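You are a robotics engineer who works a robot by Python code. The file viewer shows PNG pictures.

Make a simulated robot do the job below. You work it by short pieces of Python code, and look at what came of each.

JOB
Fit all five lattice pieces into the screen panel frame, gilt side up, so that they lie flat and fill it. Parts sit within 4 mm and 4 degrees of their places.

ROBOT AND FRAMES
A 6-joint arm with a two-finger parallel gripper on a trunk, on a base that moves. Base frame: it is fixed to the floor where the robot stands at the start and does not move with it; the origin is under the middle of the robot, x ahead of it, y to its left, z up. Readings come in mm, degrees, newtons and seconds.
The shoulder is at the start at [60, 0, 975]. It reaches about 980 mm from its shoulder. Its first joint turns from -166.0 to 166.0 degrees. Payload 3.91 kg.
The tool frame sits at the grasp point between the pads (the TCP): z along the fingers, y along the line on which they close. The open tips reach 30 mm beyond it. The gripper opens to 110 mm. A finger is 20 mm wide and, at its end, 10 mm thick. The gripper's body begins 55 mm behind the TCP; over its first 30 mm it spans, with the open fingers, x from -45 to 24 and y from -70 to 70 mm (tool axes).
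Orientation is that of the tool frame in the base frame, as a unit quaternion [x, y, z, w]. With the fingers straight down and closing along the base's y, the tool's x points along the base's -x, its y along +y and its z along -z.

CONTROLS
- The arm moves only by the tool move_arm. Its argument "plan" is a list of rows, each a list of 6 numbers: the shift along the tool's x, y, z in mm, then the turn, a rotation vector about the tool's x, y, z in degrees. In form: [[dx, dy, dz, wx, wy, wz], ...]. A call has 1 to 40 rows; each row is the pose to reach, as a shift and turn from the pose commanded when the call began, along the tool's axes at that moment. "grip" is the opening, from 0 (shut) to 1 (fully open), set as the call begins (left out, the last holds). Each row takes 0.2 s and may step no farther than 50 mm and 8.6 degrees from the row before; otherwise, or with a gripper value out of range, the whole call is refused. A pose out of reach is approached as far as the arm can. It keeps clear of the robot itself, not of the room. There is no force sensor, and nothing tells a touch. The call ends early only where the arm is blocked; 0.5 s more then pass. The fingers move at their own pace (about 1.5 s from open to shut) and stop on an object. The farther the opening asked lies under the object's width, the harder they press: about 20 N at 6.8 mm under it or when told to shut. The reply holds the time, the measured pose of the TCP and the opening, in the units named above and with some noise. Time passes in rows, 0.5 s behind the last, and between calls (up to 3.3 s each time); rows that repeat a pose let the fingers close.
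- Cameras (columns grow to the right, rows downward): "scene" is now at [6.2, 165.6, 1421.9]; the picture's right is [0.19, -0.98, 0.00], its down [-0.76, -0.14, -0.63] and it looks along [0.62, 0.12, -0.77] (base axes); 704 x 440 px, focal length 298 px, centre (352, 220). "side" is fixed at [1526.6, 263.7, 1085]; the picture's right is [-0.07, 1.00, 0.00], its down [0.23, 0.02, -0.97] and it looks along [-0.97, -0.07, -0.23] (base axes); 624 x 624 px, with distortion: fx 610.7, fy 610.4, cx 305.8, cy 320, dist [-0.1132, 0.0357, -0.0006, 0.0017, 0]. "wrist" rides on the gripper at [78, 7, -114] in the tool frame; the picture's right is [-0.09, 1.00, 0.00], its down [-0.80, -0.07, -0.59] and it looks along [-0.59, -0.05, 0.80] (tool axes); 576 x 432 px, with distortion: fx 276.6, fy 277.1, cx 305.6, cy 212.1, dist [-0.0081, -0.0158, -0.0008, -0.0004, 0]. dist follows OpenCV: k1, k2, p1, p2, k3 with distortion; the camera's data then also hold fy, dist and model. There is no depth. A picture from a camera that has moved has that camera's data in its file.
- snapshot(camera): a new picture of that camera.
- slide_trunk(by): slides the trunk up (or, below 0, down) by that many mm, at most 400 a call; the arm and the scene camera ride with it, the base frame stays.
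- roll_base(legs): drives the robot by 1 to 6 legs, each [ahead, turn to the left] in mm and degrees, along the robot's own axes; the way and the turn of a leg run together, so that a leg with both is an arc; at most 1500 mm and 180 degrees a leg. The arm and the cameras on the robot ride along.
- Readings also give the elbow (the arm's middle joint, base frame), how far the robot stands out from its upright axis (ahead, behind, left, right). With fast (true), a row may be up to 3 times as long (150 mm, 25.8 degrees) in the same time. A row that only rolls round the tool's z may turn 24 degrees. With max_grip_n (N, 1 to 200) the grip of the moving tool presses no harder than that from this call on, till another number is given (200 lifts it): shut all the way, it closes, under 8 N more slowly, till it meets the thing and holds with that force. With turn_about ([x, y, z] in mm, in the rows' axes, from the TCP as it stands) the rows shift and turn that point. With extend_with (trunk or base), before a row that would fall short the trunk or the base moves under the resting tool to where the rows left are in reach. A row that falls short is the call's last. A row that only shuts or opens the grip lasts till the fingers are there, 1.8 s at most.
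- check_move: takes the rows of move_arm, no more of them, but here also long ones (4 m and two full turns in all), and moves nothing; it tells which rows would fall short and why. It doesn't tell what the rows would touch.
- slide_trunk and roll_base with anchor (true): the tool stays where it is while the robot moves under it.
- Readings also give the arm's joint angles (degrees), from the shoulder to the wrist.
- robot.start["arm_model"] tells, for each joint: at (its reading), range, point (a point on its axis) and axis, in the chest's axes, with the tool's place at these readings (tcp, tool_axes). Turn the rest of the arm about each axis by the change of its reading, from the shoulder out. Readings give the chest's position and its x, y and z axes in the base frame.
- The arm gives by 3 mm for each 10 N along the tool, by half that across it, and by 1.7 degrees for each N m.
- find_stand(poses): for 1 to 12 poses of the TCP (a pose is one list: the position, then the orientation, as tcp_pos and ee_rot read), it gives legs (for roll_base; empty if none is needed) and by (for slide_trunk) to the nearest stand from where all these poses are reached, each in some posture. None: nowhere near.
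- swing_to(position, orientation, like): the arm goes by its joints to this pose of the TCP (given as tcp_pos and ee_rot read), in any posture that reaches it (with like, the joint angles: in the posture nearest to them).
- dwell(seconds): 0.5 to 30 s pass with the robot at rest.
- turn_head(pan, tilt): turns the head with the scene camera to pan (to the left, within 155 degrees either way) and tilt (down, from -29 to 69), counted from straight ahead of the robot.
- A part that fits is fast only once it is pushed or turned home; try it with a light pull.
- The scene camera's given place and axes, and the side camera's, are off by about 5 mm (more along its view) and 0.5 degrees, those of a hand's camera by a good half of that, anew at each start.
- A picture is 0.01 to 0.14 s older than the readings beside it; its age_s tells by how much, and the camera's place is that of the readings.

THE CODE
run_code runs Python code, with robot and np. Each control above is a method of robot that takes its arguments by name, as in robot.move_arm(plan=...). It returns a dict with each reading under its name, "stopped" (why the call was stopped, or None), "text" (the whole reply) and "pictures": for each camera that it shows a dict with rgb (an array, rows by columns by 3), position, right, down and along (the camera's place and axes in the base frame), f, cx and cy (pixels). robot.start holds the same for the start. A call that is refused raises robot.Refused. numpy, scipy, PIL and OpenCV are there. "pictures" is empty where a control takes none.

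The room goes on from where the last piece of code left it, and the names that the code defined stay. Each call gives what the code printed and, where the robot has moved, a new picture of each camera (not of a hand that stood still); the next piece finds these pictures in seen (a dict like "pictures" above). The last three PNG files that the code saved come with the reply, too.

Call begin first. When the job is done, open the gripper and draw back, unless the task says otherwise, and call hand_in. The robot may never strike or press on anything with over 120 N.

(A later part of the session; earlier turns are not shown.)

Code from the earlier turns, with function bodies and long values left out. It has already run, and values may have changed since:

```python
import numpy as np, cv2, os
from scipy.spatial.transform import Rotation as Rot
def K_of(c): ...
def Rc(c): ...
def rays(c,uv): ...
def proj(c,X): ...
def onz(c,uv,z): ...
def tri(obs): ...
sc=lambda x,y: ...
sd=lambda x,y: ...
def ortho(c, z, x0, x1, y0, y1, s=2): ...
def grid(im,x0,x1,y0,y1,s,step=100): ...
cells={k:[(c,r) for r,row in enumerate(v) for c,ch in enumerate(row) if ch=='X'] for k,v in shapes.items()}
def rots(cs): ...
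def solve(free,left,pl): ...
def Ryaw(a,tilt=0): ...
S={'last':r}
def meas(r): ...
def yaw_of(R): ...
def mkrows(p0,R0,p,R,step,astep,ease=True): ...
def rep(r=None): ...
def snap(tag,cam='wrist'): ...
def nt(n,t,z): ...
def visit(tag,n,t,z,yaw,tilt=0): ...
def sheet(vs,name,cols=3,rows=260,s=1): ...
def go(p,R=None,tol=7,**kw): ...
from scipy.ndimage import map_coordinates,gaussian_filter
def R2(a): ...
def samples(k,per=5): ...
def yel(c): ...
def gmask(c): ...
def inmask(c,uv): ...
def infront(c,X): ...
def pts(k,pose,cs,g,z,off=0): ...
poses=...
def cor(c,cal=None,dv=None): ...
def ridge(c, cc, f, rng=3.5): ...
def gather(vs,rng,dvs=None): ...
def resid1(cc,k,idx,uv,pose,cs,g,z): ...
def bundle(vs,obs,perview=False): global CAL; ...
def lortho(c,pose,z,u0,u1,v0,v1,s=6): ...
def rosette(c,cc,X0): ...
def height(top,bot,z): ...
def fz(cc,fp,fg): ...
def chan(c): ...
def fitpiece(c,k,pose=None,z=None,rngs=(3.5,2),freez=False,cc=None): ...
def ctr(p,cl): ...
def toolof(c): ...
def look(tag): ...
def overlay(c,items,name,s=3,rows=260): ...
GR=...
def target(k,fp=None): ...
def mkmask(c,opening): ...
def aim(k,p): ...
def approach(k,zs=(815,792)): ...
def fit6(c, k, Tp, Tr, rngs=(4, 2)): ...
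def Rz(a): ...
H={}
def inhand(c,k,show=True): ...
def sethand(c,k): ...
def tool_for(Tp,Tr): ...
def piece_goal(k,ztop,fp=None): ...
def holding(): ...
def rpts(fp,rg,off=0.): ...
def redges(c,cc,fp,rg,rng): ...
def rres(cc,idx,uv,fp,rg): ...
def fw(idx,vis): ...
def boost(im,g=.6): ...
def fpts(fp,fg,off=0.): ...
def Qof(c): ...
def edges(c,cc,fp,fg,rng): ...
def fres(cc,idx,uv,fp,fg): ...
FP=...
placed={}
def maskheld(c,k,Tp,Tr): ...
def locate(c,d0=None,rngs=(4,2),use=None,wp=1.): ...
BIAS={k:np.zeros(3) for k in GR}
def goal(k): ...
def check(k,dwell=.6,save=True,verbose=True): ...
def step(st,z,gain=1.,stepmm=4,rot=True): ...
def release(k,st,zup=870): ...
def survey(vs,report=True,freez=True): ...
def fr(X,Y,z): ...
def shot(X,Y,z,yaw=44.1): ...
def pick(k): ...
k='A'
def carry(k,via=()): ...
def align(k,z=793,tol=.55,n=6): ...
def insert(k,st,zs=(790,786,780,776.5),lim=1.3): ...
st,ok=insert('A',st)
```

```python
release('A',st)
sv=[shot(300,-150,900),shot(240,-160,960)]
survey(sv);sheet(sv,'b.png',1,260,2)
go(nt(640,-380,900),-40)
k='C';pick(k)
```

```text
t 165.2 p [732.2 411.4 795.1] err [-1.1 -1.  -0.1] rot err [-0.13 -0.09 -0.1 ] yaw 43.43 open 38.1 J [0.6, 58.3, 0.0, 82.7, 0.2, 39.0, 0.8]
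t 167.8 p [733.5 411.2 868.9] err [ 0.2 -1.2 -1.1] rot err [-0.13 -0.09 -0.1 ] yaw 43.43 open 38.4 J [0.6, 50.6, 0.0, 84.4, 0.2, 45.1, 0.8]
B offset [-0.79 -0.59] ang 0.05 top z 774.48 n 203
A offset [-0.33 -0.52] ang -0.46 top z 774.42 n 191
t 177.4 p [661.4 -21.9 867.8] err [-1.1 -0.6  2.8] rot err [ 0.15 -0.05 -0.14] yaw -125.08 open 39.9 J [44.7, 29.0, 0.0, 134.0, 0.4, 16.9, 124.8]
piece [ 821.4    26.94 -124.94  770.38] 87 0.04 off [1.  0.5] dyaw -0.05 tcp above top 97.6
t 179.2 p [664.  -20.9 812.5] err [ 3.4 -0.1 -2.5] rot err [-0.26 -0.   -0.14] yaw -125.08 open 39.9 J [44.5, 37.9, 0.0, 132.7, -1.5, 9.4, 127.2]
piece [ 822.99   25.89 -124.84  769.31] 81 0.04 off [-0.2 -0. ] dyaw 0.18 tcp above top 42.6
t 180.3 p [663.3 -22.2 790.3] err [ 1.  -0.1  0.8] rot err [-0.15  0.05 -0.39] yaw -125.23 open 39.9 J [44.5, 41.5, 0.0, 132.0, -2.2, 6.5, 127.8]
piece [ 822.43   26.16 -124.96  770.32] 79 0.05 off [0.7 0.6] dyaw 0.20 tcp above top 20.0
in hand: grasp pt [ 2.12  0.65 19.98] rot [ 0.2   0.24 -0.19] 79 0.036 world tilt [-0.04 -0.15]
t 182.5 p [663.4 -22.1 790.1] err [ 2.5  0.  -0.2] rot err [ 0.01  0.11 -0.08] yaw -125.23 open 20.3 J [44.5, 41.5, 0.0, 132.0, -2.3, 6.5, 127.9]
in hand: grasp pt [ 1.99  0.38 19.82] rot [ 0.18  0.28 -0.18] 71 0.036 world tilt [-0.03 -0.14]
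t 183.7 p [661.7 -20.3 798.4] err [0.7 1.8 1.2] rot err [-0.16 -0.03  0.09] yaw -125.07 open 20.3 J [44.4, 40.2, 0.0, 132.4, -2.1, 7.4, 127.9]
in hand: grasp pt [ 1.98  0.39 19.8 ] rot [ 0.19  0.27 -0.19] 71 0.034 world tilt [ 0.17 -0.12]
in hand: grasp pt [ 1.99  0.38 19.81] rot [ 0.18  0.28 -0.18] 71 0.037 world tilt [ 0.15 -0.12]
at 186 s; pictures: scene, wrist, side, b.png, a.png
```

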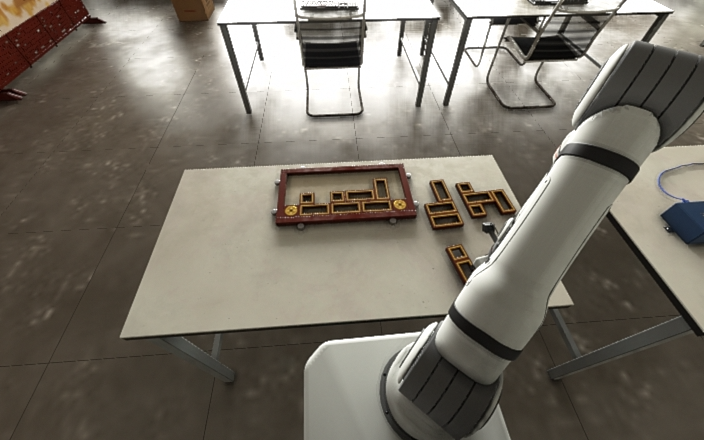

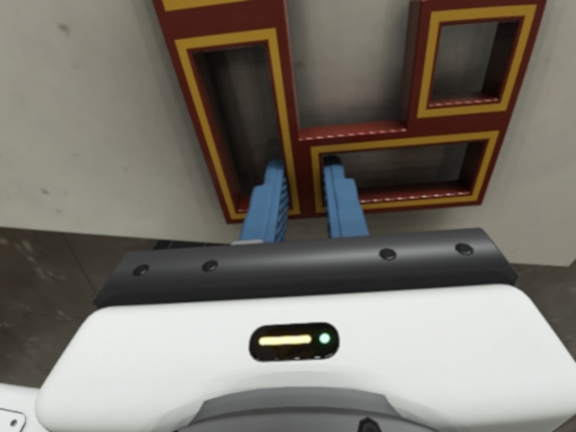

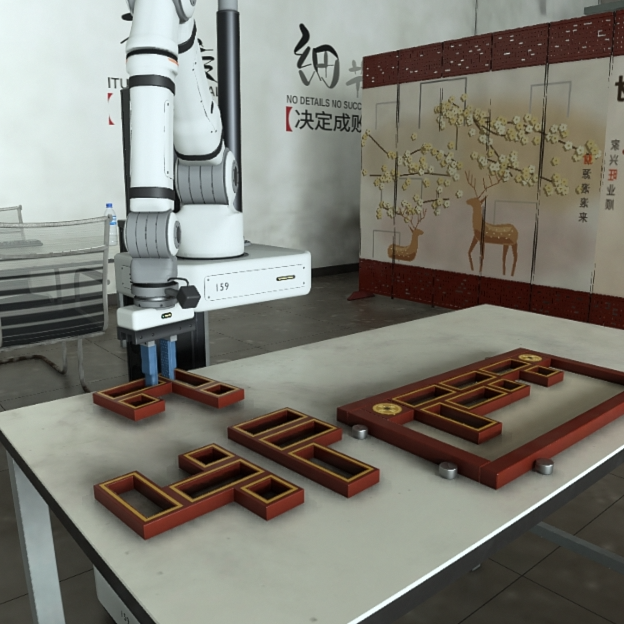

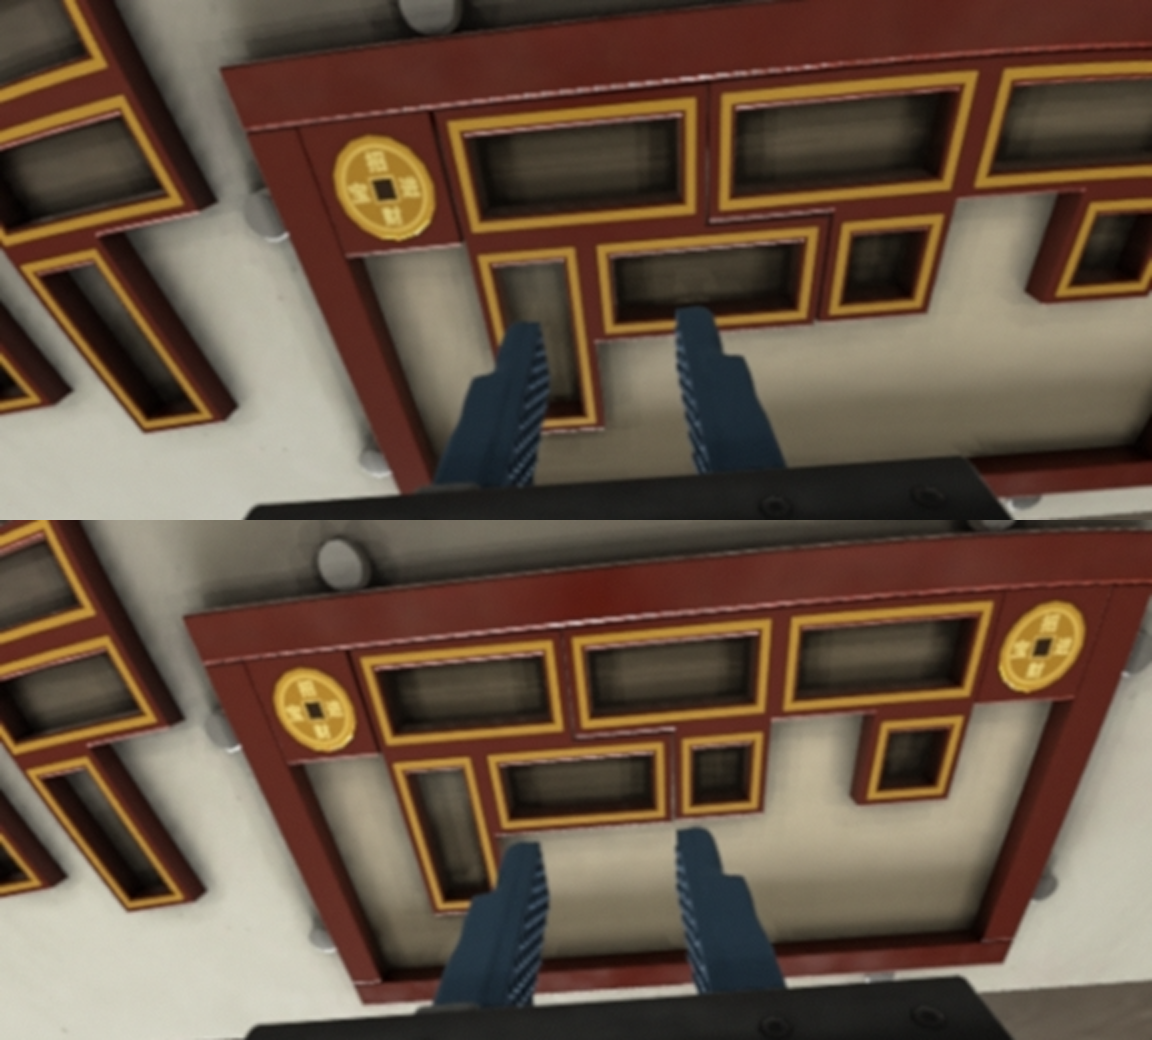

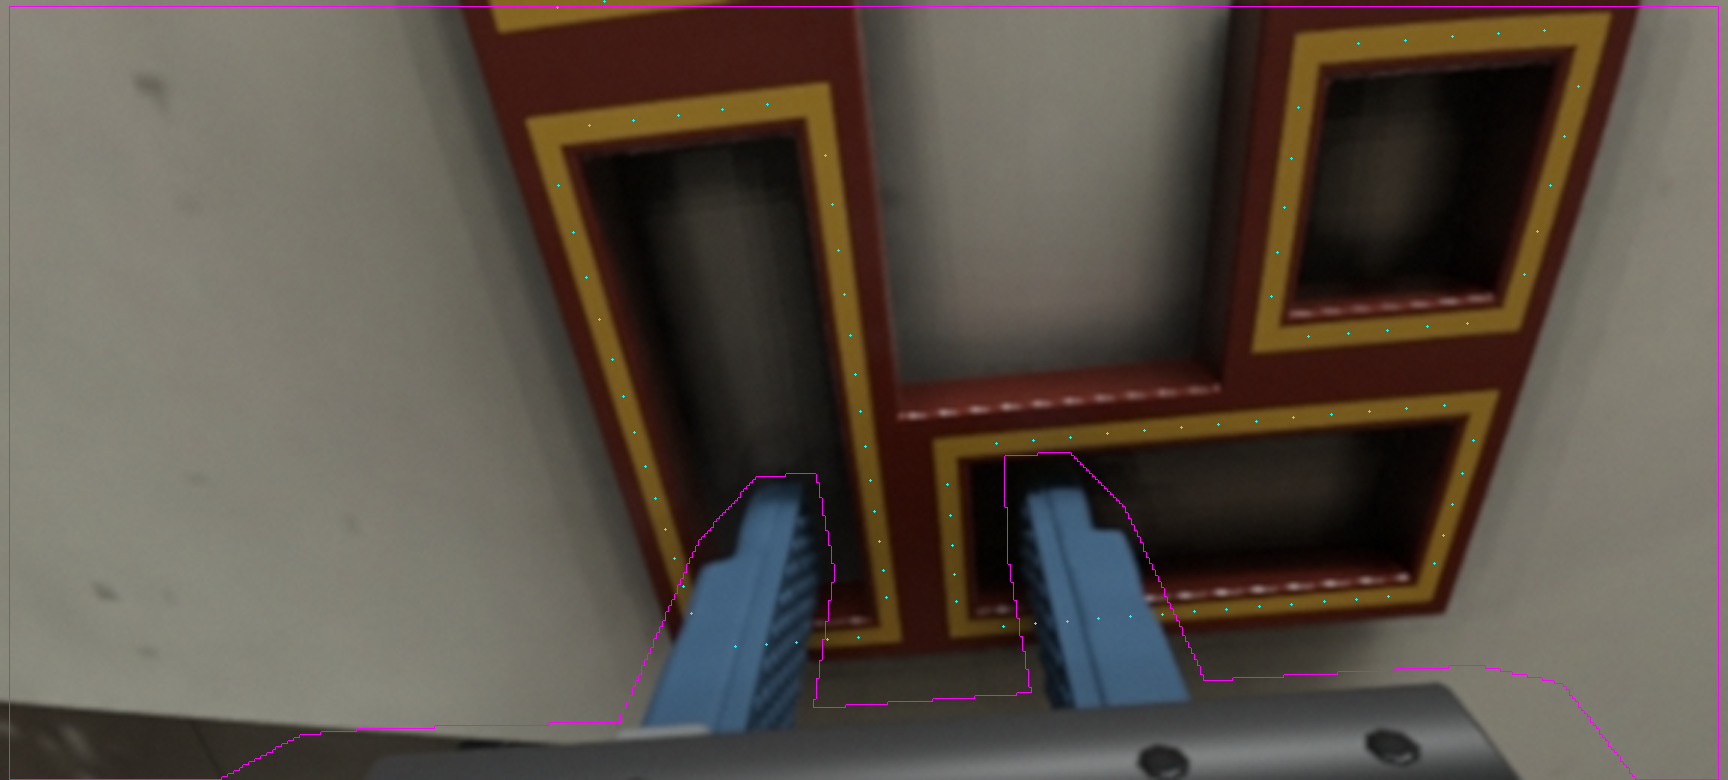

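```python
go(np.r_[S['p'][:2],825],S['R'],step=6,hold=1);holding()
go(nt(550,-300,825),-60,step=18,astep=5,hold=1);holding();rep()
r=robot.roll_base(legs=[[55,0]]);print(r['stopped'],r['tcp_pos'],r['opening'],r['robot x, y, heading']);S['last']=r;S['p'],S['R']=meas(r);holding()
c=look('g');inhand(c,k)
BIAS['C']=np.array([0.2,0,0])
carry('C',[(nt(640,-260,0),None)])
st=align('C')
```

```text
t 190.5 p [605.2 167.9 825.7] err [ 1.4 -0.9  0.7] rot err [ 0.24 -0.27  0.1 ] yaw -59.90 open 20.3 J [13.7, 35.6, 0.0, 134.0, 0.4, 10.0, 90.9]
None [644.9, 208.2, 825.4] 20.3 [287.1, -27.6, 44.9]
in hand: grasp pt [ 1.98  0.38 19.84] rot [ 0.18  0.29 -0.18] 71 0.036 world tilt [-0.01 -0.43]
t 200.8 p [846.2 446.7 825.9] err [ 1.5 -0.6  1. ] rot err [ 0.29  0.08 -0.37] yaw 43.54 open 20.3 J [5.3, 61.2, 0.0, 69.7, 0.6, 48.9, -4.2]
in hand: grasp pt [ 2.02  0.38 19.87] rot [ 0.17  0.29 -0.18] 71 0.043 world tilt [ 0.1  -0.12]
   dv [-0.63  0.16  0.58  0.27  0.03  0.03] edges {9: (24, 0.0), 2: (10, -0.3), 10: (12, -0.0)} ros 0 0.00 A 18 0.08
   OFFSET X 0.20 Y 0.40 ang -0.35 top z 805.36 tilt [ 0.13 -0.39]
   OFFSET X -0.46 Y -0.53 ang 0.23 top z 794.10 tilt [-0.34  0.12]
   OFFSET X 0.83 Y 0.81 ang 0.21 top z 793.22 tilt [0.04 0.42]
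   OFFSET X 0.67 Y 0.48 ang -0.30 top z 791.54 tilt [-0.17 -0.28]
   OFFSET X -0.80 Y -0.64 ang 0.25 top z 793.59 tilt [0.2  0.02]
   OFFSET X 0.07 Y -0.39 ang 0.24 top z 793.46 tilt [0.19 0.06]
   OFFSET X -0.97 Y -0.13 ang -0.31 top z 792.85 tilt [0.19 0.08]
at 209 s; pictures: scene, wrist, side, a.png
```

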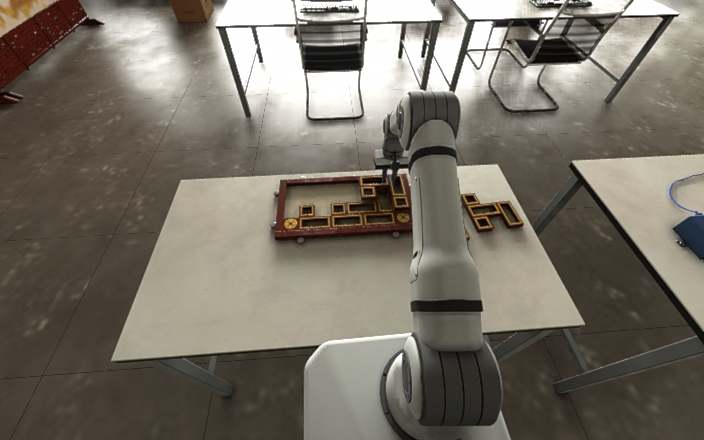

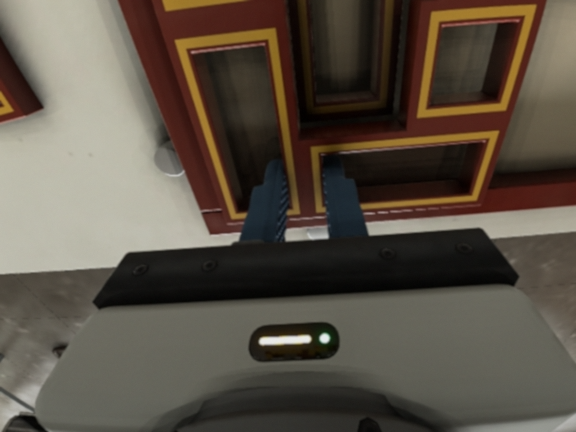

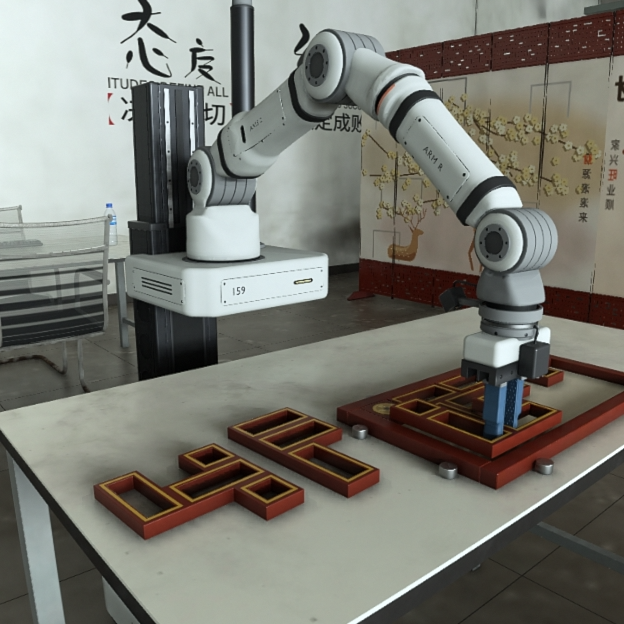

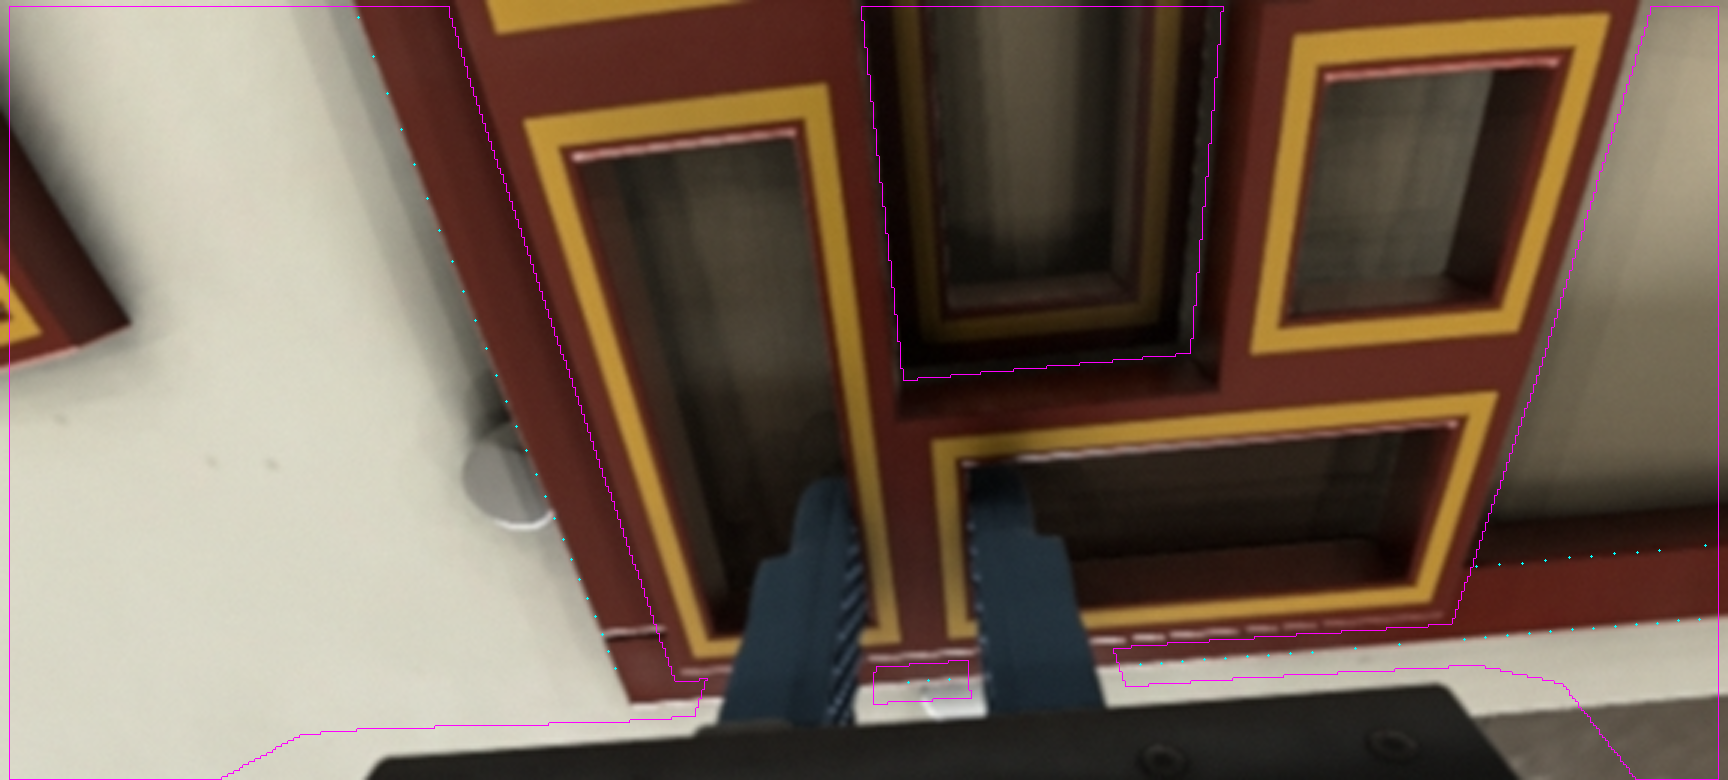

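```python
def ridge(c,cc,f,rng=3.5):
    offs=np.arange(-rng-2,rng+2.01,.25)
    X0=f(0.);ok=infront(cc,X0)
    prof=[];Y=yel(c);m=ok.copy()
    for o in offs:
        uv=proj(cc,f(o));uv[~ok]=-5
        if abs(o)<=3: m&=inmask(c,uv)
        prof.append(map_coordinates(Y,[uv[:,1],uv[:,0]],order=1,mode='nearest'))
    prof=np.array(prof).T;idx=[];oo=np.zeros(len(X0))
    for i in np.where(m)[0]:
        p=prof[i];j=8+np.argmax(p[8:-8]);lo=max(p[:j].min(),p[j:].min())
        if p[j]<17 or p[j]-lo<max(12,.45*p[j]): continue
        h=(p[j]+lo)/2;a=j;b=j
        while a>0 and p[a]>h:a-=1
        while b<len(p)-1 and p[b]>h:b+=1
        if p[a]>h or p[b]>h: continue
        xa=offs[a]+.25*(h-p[a])/(p[a+1]-p[a]);xb=offs[b]-.25*(h-p[b])/(p[b-1]-p[b])
        idx.append(i);oo[i]=(xa+xb)/2
    idx=np.array(idx,int)
    return idx,proj(cc,f(oo[:,None]))[idx]
def boundary(cs):
    cs=set(cs);out=[]
    for a,b in cs:
        for (da,db),p,q in [((-1,0),(a,b),(a,b+1)),((1,0),(a+1,b),(a+1,b+1)),((0,-1),(a,b),(a+1,b)),((0,1),(a,b+1),(a+1,b+1))]:
            if (a+da,b+db) not in cs:
                for s in(.04,.96):out.append(((np.array(p)*(1-s)+np.array(q)*s)*[52,-52],np.array([da,-db],float),(a+da,b+db)))
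    return out
tcell={}
for kk in GR:
    t=target(kk)
    for a,b in cells[kk]:tcell[tuple(np.floor(((ctr(t,(a+.5,b+.5))-FP[:2])@R2(FP[2]))/[52,-52]).astype(int))]=kk
def gaps(k,pose):
    t=target(k);out={}
    for p,n,nb in boundary(cells[k]):
        cl=tuple(np.floor(((ctr(t,np.array(nb)+.5)-FP[:2])@R2(FP[2]))/[52,-52]).astype(int));o=tcell.get(cl,'F')
        w0=t[:2]+R2(t[2])@p;nw=R2(t[2])@n;mv=(pose[:2]+R2(pose[2])@p-w0)@nw
        if o=='F':g=1.2+.4-mv
        elif o in placed:
            to=target(o);po=placed[o][0];g=2.4-mv+(po[:2]+R2(po[2])@((w0-to[:2])@R2(to[2]))-w0)@nw
        else: continue
        nf=np.round(nw@R2(FP[2])).astype(int);key=o+{(1,0):'+X',(-1,0):'-X',(0,1):'+Y',(0,-1):'-Y'}[tuple(nf)]
        out[key]=min(out.get(key,9),round(float(g),2))
    return out
def stpose(st):
    q=st['Tp']+st['Tr']@[0,0,-14.];return np.r_[q[:2],np.degrees(np.arctan2(st['Tr'][1,0],st['Tr'][0,0]))]
def gapof(k,st):
    g=gaps(k,stpose(st));print('      gaps',g);return min(g.values())
print('at goal',gaps('C',goal('C')))
st=check('C');gapof('C',st)
for i in range(8):
    if gapof('C',st)>.95:break
    step(st,792,gain=.5);st=check('C',verbose=False)
```

```text
at goal {'A-X': 2.25, 'F+X': 1.4, 'A-Y': 2.58, 'F+Y': 1.6, 'F-Y': 1.6, 'A+X': 2.17}
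in hand: grasp pt [ 2.01  0.38 19.88] rot [ 0.16  0.27 -0.19] 71 0.043 world tilt [0.35 0.08]
   dv [-0.76 -0.36 -0.41  0.29 -0.13  0.19] edges {9: (26, 0.1), 2: (9, -0.3), 10: (27, -0.0)} ros 0 0.00 A 18 0.17
   OFFSET X -0.51 Y 0.08 ang -0.15 top z 792.38 tilt [ 0.22 -0.21]
      gaps {'A-X': 1.63, 'F+X': 1.89, 'A-Y': 2.94, 'F+Y': 1.25, 'F-Y': 1.55, 'A+X': 2.92}
      gaps {'A-X': 1.63, 'F+X': 1.89, 'A-Y': 2.94, 'F+Y': 1.25, 'F-Y': 1.55, 'A+X': 2.92}
at 210 s; pictures: scene, wrist, side, a.png
```

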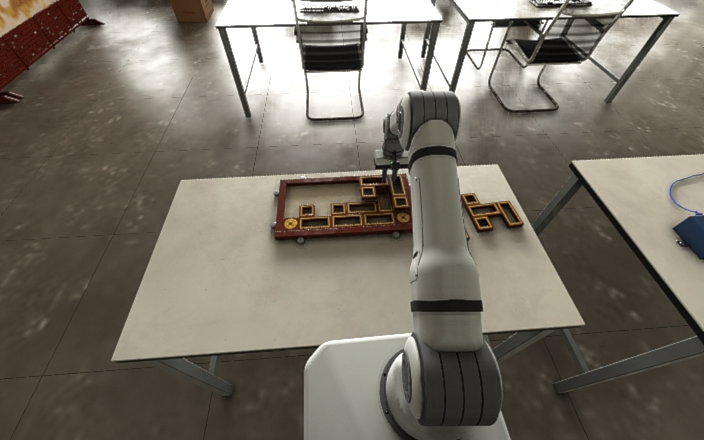

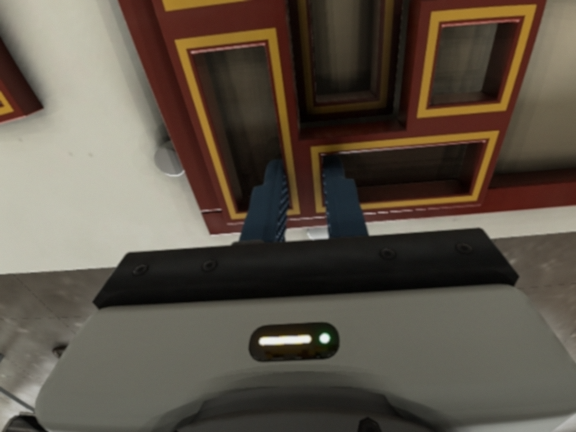

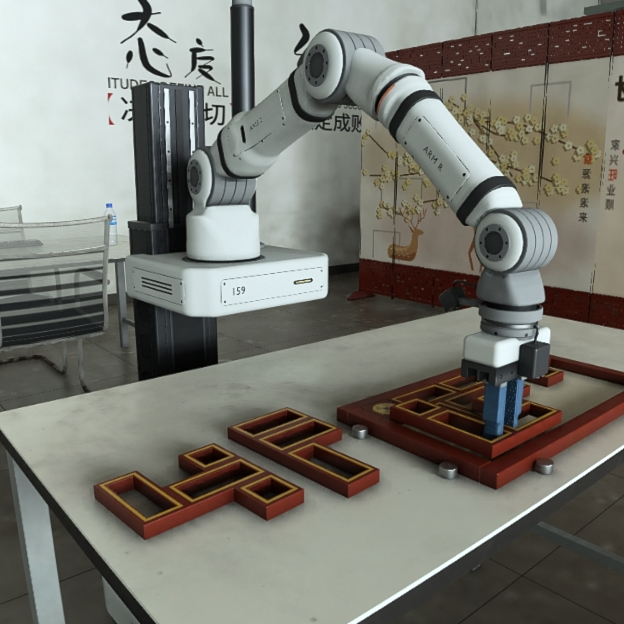

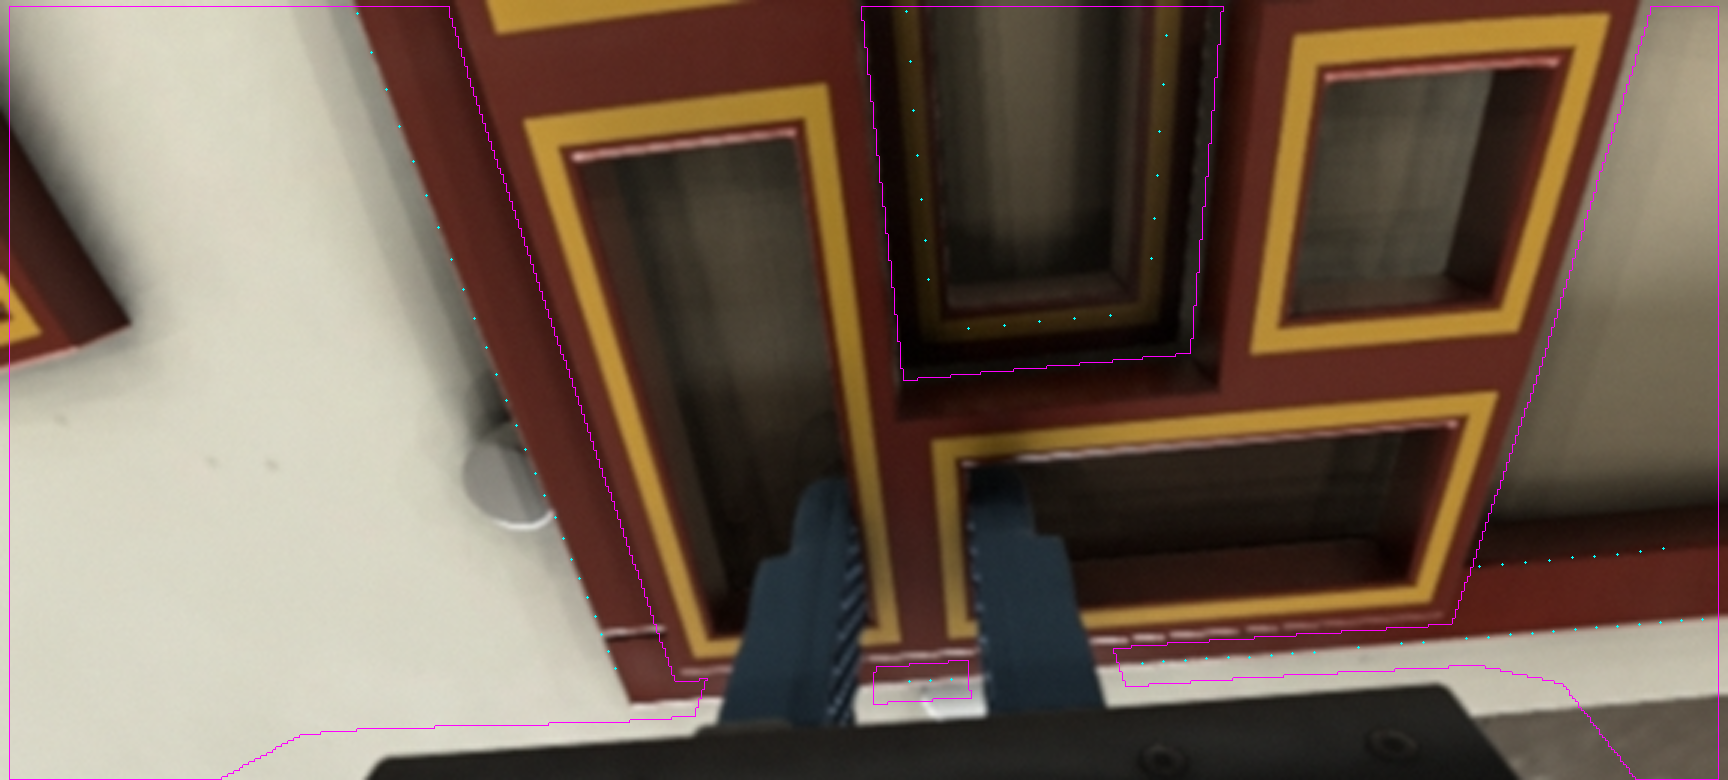

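```python
def insert(k,st,zs=(790,786.5,781,776.5)):
    R0,p0=H['R'].copy(),H['p'].copy();gp=np.r_[np.array(GR[k][0])*[52,-52],0]
    def moved(): return np.degrees(Rot.from_matrix(H['R']@R0.T).magnitude()),np.linalg.norm(H['p']+H['R']@gp-p0-R0@gp)
    for z in zs:
        step(st,z,gain=.3,stepmm=2.5,rot=False);st=check(k,verbose=False);a,b=moved();print('      hand change %.2f deg %.2f mm'%(a,b))
        if a>.6 or b>.5: print('CONTACT');return st,False
        tries=0;need=.7 if z>=789 else .2
        while gapof(k,st)<need:
            if tries==4: print('OFF');return st,False
            step(st,max(z,st['z']),gain=.5,stepmm=2.5,rot=abs(st['ang'])>.3);st=check(k,verbose=False);tries+=1
    step(st,774.0,gain=.3,stepmm=2.5,rot=False);st=check(k);gapof(k,st);print('      hand change %.2f deg %.2f mm'%moved())
    return st,st['z']<775.4
st,ok=insert('C',st);print(ok)
```

```text
OFFSET X -0.46 Y -0.31 ang -0.29 top z 789.58 tilt [ 0.32 -0.07]
      hand change 0.01 deg 0.01 mm
      gaps {'A-X': 1.61, 'F+X': 1.78, 'A-Y': 2.77, 'F+Y': 1.41, 'F-Y': 1.01, 'A+X': 3.05}
   OFFSET X 0.44 Y 0.06 ang -0.28 top z 786.71 tilt [ 0.38 -0.06]
      hand change 0.00 deg 0.01 mm
      gaps {'A-X': 2.52, 'F+X': 0.88, 'A-Y': 3.11, 'F+Y': 1.07, 'F-Y': 1.4, 'A+X': 2.13}
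   OFFSET X 0.46 Y 0.30 ang -0.12 top z 781.13 tilt [ 0.37 -0.07]
      hand change 0.07 deg 0.04 mm
      gaps {'A-X': 2.61, 'F+X': 0.93, 'A-Y': 3.08, 'F+Y': 1.1, 'F-Y': 1.77, 'A+X': 1.91}
   OFFSET X 0.59 Y 0.48 ang -0.11 top z 776.40 tilt [ 0.39 -0.06]
      hand change 0.15 deg 0.05 mm
      gaps {'A-X': 2.75, 'F+X': 0.8, 'A-Y': 3.23, 'F+Y': 0.95, 'F-Y': 1.96, 'A+X': 1.76}
in hand: grasp pt [ 2.05  0.39 19.83] rot [ 0.19  0.17 -0.37] 70 0.041 world tilt [ 0.15 -0.03]
   dv [ 0.31 -0.06 -0.68  0.08  0.03 -0.01] edges {9: (24, -0.0), 2: (11, -0.3), 10: (6, -0.1)} ros 0 0.00 A 6 0.04
   OFFSET X 0.42 Y 0.64 ang 0.01 top z 774.39 tilt [ 0.17 -0.11]
      gaps {'A-X': 2.64, 'F+X': 1.0, 'A-Y': 3.21, 'F+Y': 0.96, 'F-Y': 2.23, 'A+X': 1.77}
      hand change 0.21 deg 0.07 mm
True
at 217 s; pictures: scene, wrist, side, a.png
```

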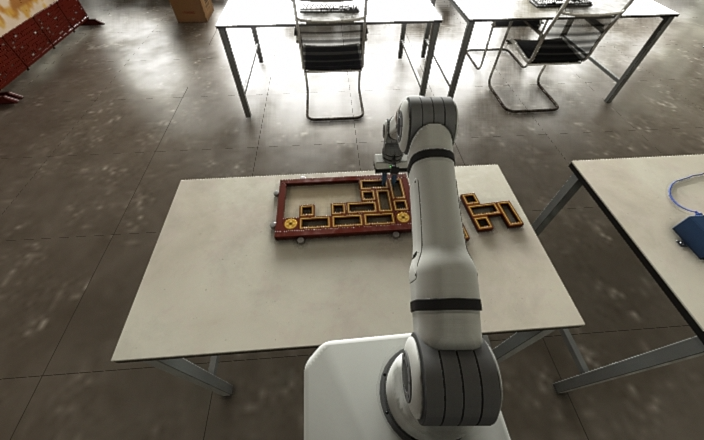

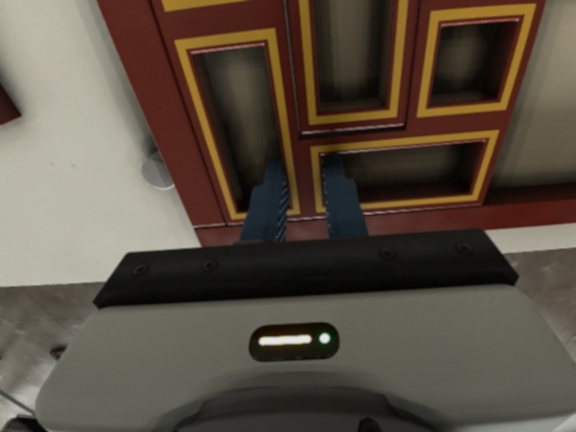

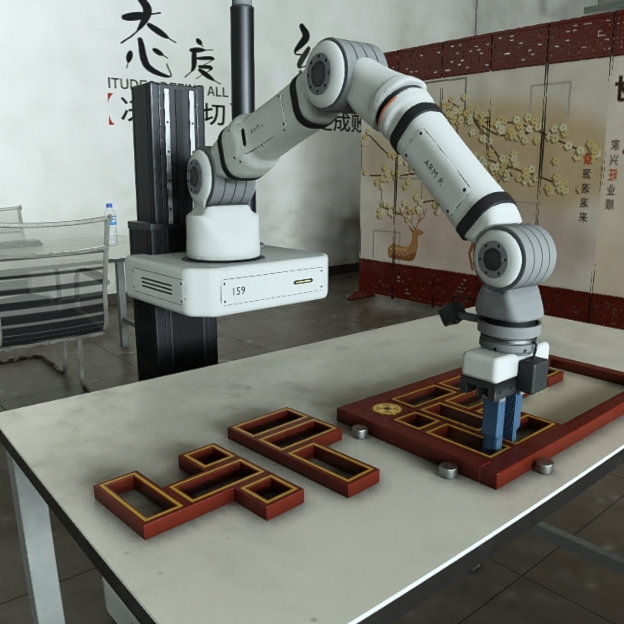

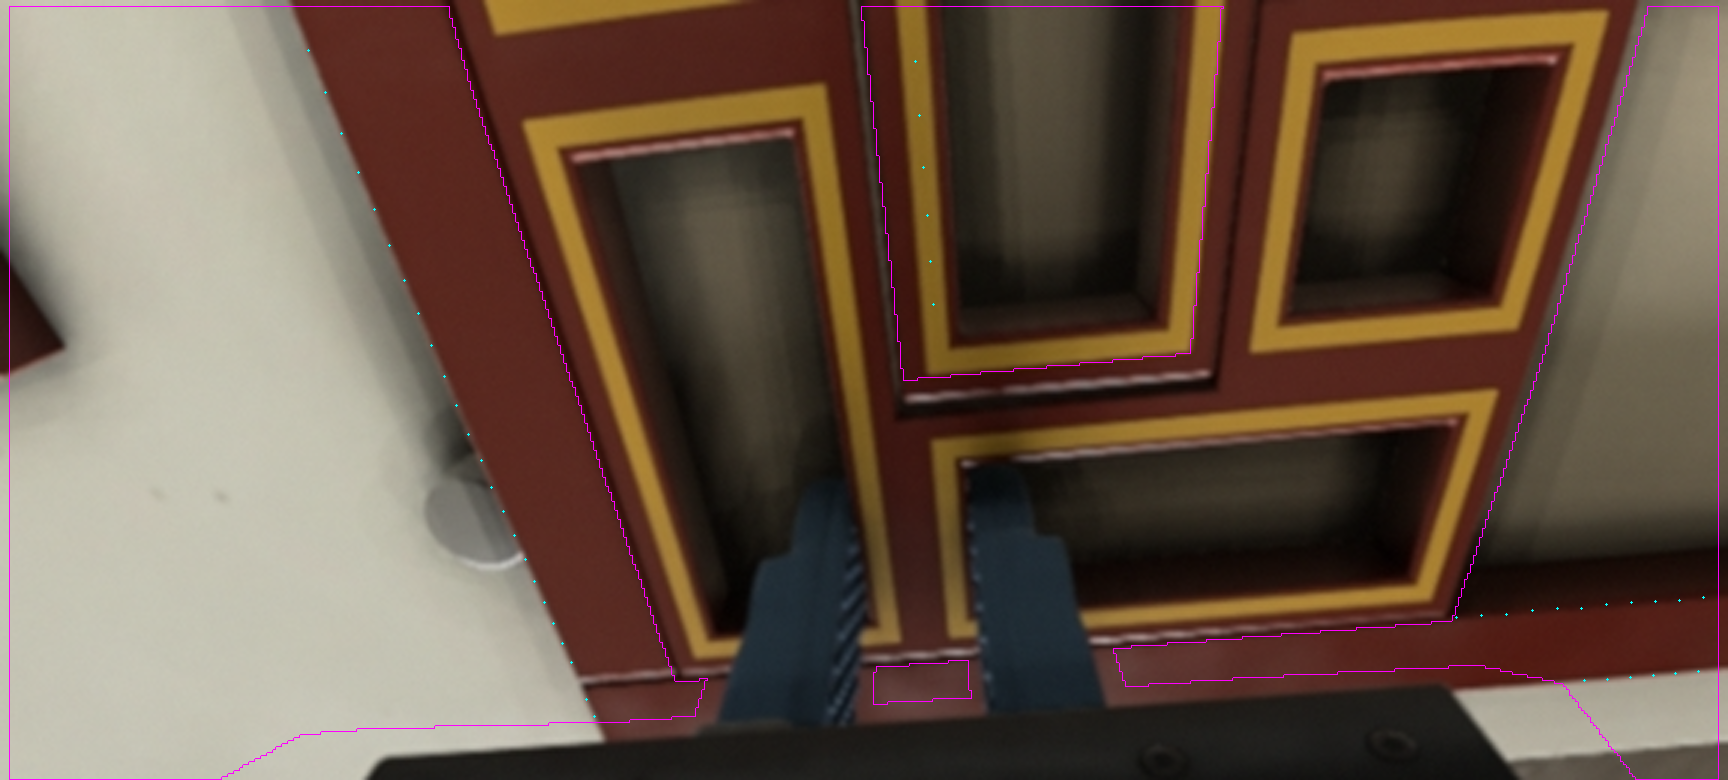

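```python
release('C',st)
sv=[shot(320,-110,900),shot(240,-150,960)]
survey(sv);sheet(sv,'b.png',1,260,2)
go(nt(790,-560,900),46)
k='E';pick(k)
```

```text
t 218.4 p [846.6 447.1 793.2] err [ 1.1 -0.1 -1.7] rot err [-0.05  0.18 -0.05] yaw 43.69 open 38.3 J [5.3, 64.4, 0.0, 68.5, 0.4, 47.1, -4.2]
t 220.8 p [846.6 447.3 869.3] err [ 1.1  0.1 -0.7] rot err [-0.01  0.08 -0.05] yaw 43.69 open 38.3 J [5.3, 57.2, 0.0, 70.2, 0.4, 52.5, -4.2]
B offset [-0.88 -0.52] ang 0.06 top z 774.48 n 159
A offset [-0.43 -0.42] ang -0.47 top z 774.59 n 193
C offset [0.6  0.33] ang -0.03 top z 774.81 n 146
t 229.3 p [994.7  97.3 862.8] err [ 1.2 -0.9 -2.2] rot err [ 0.01  0.26 -0.52] yaw 48.16 open 40.2 J [38.0, 57.5, 0.0, 70.8, 0.1, 52.0, -41.2]
piece [1082.61  120.98 -131.4   771.72] 100 0.04 off [-0.6  0.7] dyaw 0.43 tcp above top 92.2
t 230.7 p [993.2  97.7 815.5] err [ 0.   0.3 -0.8] rot err [ 0.3  -0.11  0.07] yaw 48.67 open 40.2 J [38.0, 61.7, 0.0, 70.5, 0.4, 47.7, -41.9]
piece [1083.18  119.73 -131.35  769.71] 91 0.04 off [-0.4 -0.1] dyaw -0.05 tcp above top 45.4
t 232.0 p [992.1  96.9 791.5] err [-1.7  0.8  1.6] rot err [-0.22 -0.35  0.02] yaw 48.67 open 40.2 J [37.9, 64.0, 0.0, 70.1, -0.2, 45.6, -41.4]
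piece [1083.02  121.37 -131.28  770.47] 82 0.04 off [ 0.4 -0.2] dyaw -0.01 tcp above top 20.4
in hand: grasp pt [ 1.13  0.2  20.32] rot [-0.29  0.18  0.02] 82 0.037 world tilt [-0.03  0.07]
t 234.1 p [991.9  96.8 791.2] err [-1.3 -1.   0.4] rot err [-0.1   0.02 -0.06] yaw 48.67 open 20.4 J [37.9, 64.0, 0.0, 70.1, -0.2, 45.6, -41.4]
in hand: grasp pt [ 0.78  0.32 19.96] rot [-0.25  0.15 -0.03] 75 0.038 world tilt [-0.06  0.06]
t 235.2 p [993.2  97.9 797.3] err [ 0.1  0.3 -0.2] rot err [-0.11 -0.   -0.06] yaw 48.67 open 20.4 J [37.9, 63.4, 0.0, 70.3, -0.3, 46.0, -41.3]
in hand: grasp pt [ 0.78  0.33 19.97] rot [-0.25  0.16 -0.05] 75 0.037 world tilt [-0.03  0.15]
in hand: grasp pt [ 0.77  0.33 19.98] rot [-0.24  0.16 -0.05] 75 0.037 world tilt [-0.04  0.17]
at 237 s; pictures: scene, wrist, side, b.png, a.png
```

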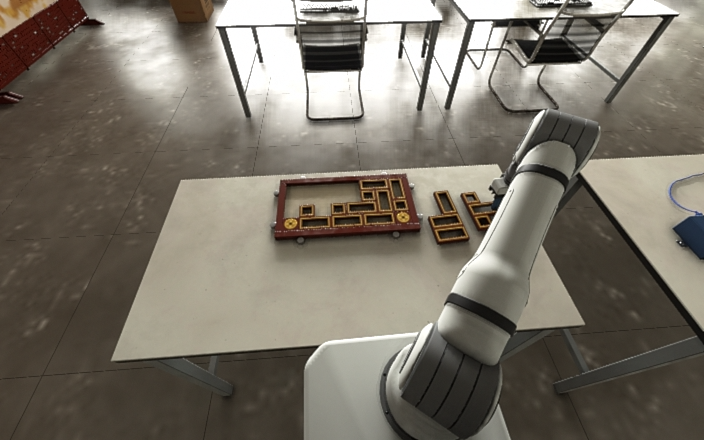

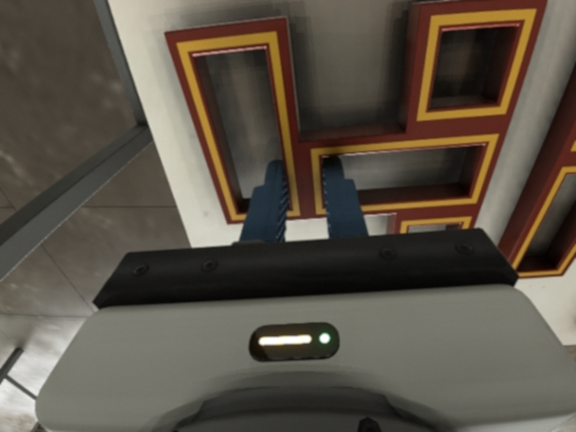

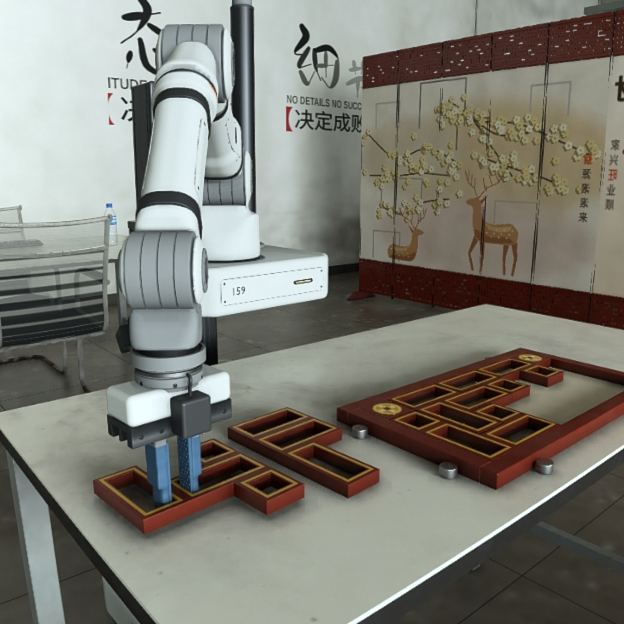

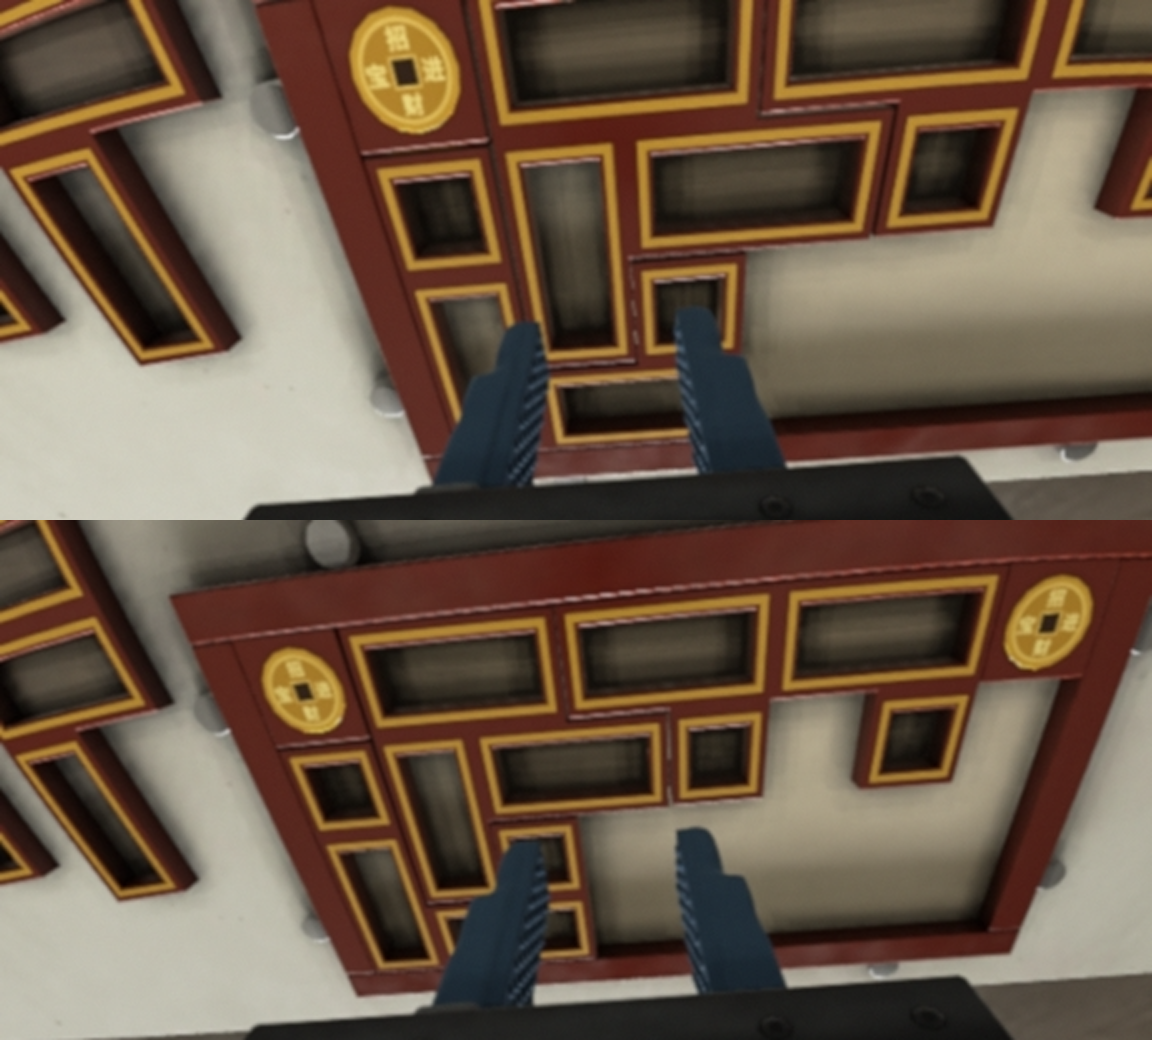

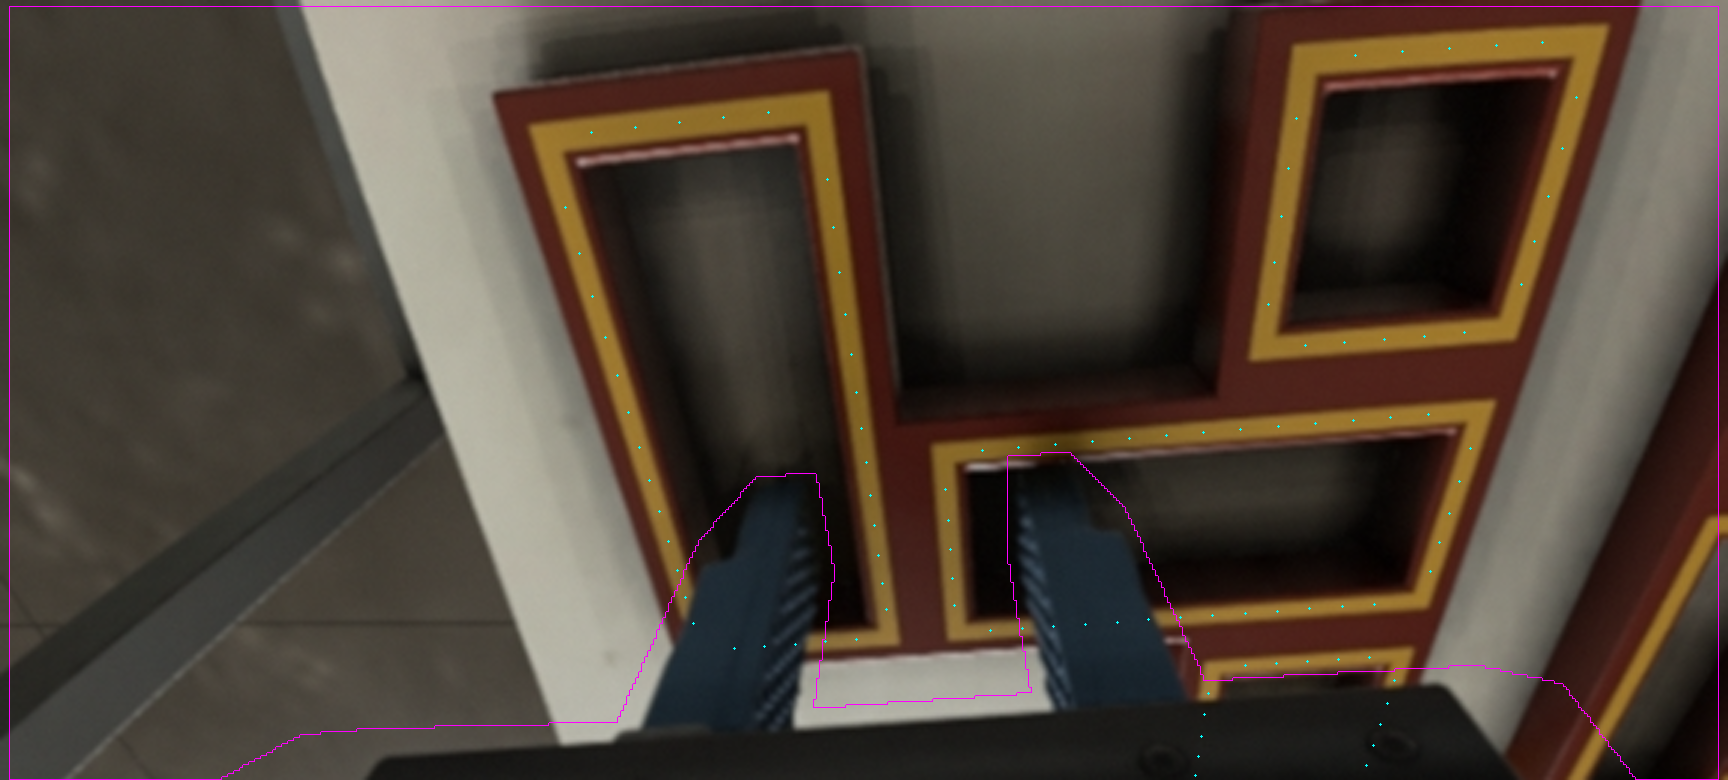

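```python
_gaps=gaps
def gaps(k,pose): return {a:(round(b-.4,2) if a[0]=='F' else b) for a,b in _gaps(k,pose).items()}
def align(k,z=792.5,need=.75,n=10):
    st=check(k);step(st,z,gain=1);st=check(k)
    for i in range(n):
        if gapof(k,st)>need and np.abs(st['e']).max()<.9 and abs(st['z']-z)<2:break
        step(st,z,gain=.55);st=check(k,verbose=False)
    return st
BIAS['E']=np.array([0.1,0,0]);print(gaps('E',goal('E')))
carry('E');st=align('E')
```

```text
{'F-X': 1.3, 'B-Y': 2.92, 'B+X': 1.36, 'B-X': 3.39, 'F+Y': 1.2, 'F-Y': 1.2}
t 246.2 p [625.5 597.1 826.6] err [ 0.  -0.1  1.6] rot err [0.1  0.17 0.12] yaw 44.16 open 20.4 J [-18.0, 58.4, 0.0, 75.6, -0.2, 45.9, 19.1]
in hand: grasp pt [ 0.76  0.34 19.97] rot [-0.17  0.16 -0.08] 75 0.036 world tilt [0.14 0.05]
   dv [-1.3   0.17 -0.58  0.04 -0.03 -0.05] edges {10: (4, 0.0)} ros 0 0.00 B 46 0.06 A 29 0.09 C 47 0.07
   OFFSET X -0.43 Y -2.06 ang 0.10 top z 806.35 tilt [0.11 0.01]
in hand: grasp pt [ 0.76  0.33 19.98] rot [-0.18  0.16 -0.08] 75 0.038 world tilt [ 0.13 -0.  ]
   dv [-0.73  1.02  0.22 -0.09 -0.07  0.  ] edges {8: (25, 0.0), 10: (1, 0.1)} ros 0 0.00 B 47 0.13 A 20 0.04 C 34 0.07
   OFFSET X 0.38 Y 0.65 ang 0.07 top z 792.82 tilt [0.07 0.08]
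      gaps {'F-X': 1.58, 'B-Y': 3.59, 'B+X': 0.93, 'B-X': 3.86, 'F+Y': 0.63, 'F-Y': 1.71}
   OFFSET X 0.25 Y -0.09 ang 0.07 top z 792.17 tilt [0.07 0.14]
      gaps {'F-X': 1.46, 'B-Y': 2.84, 'B+X': 1.06, 'B-X': 3.73, 'F+Y': 1.38, 'F-Y': 0.96}
at 250 s; pictures: scene, wrist, side, a.png
```

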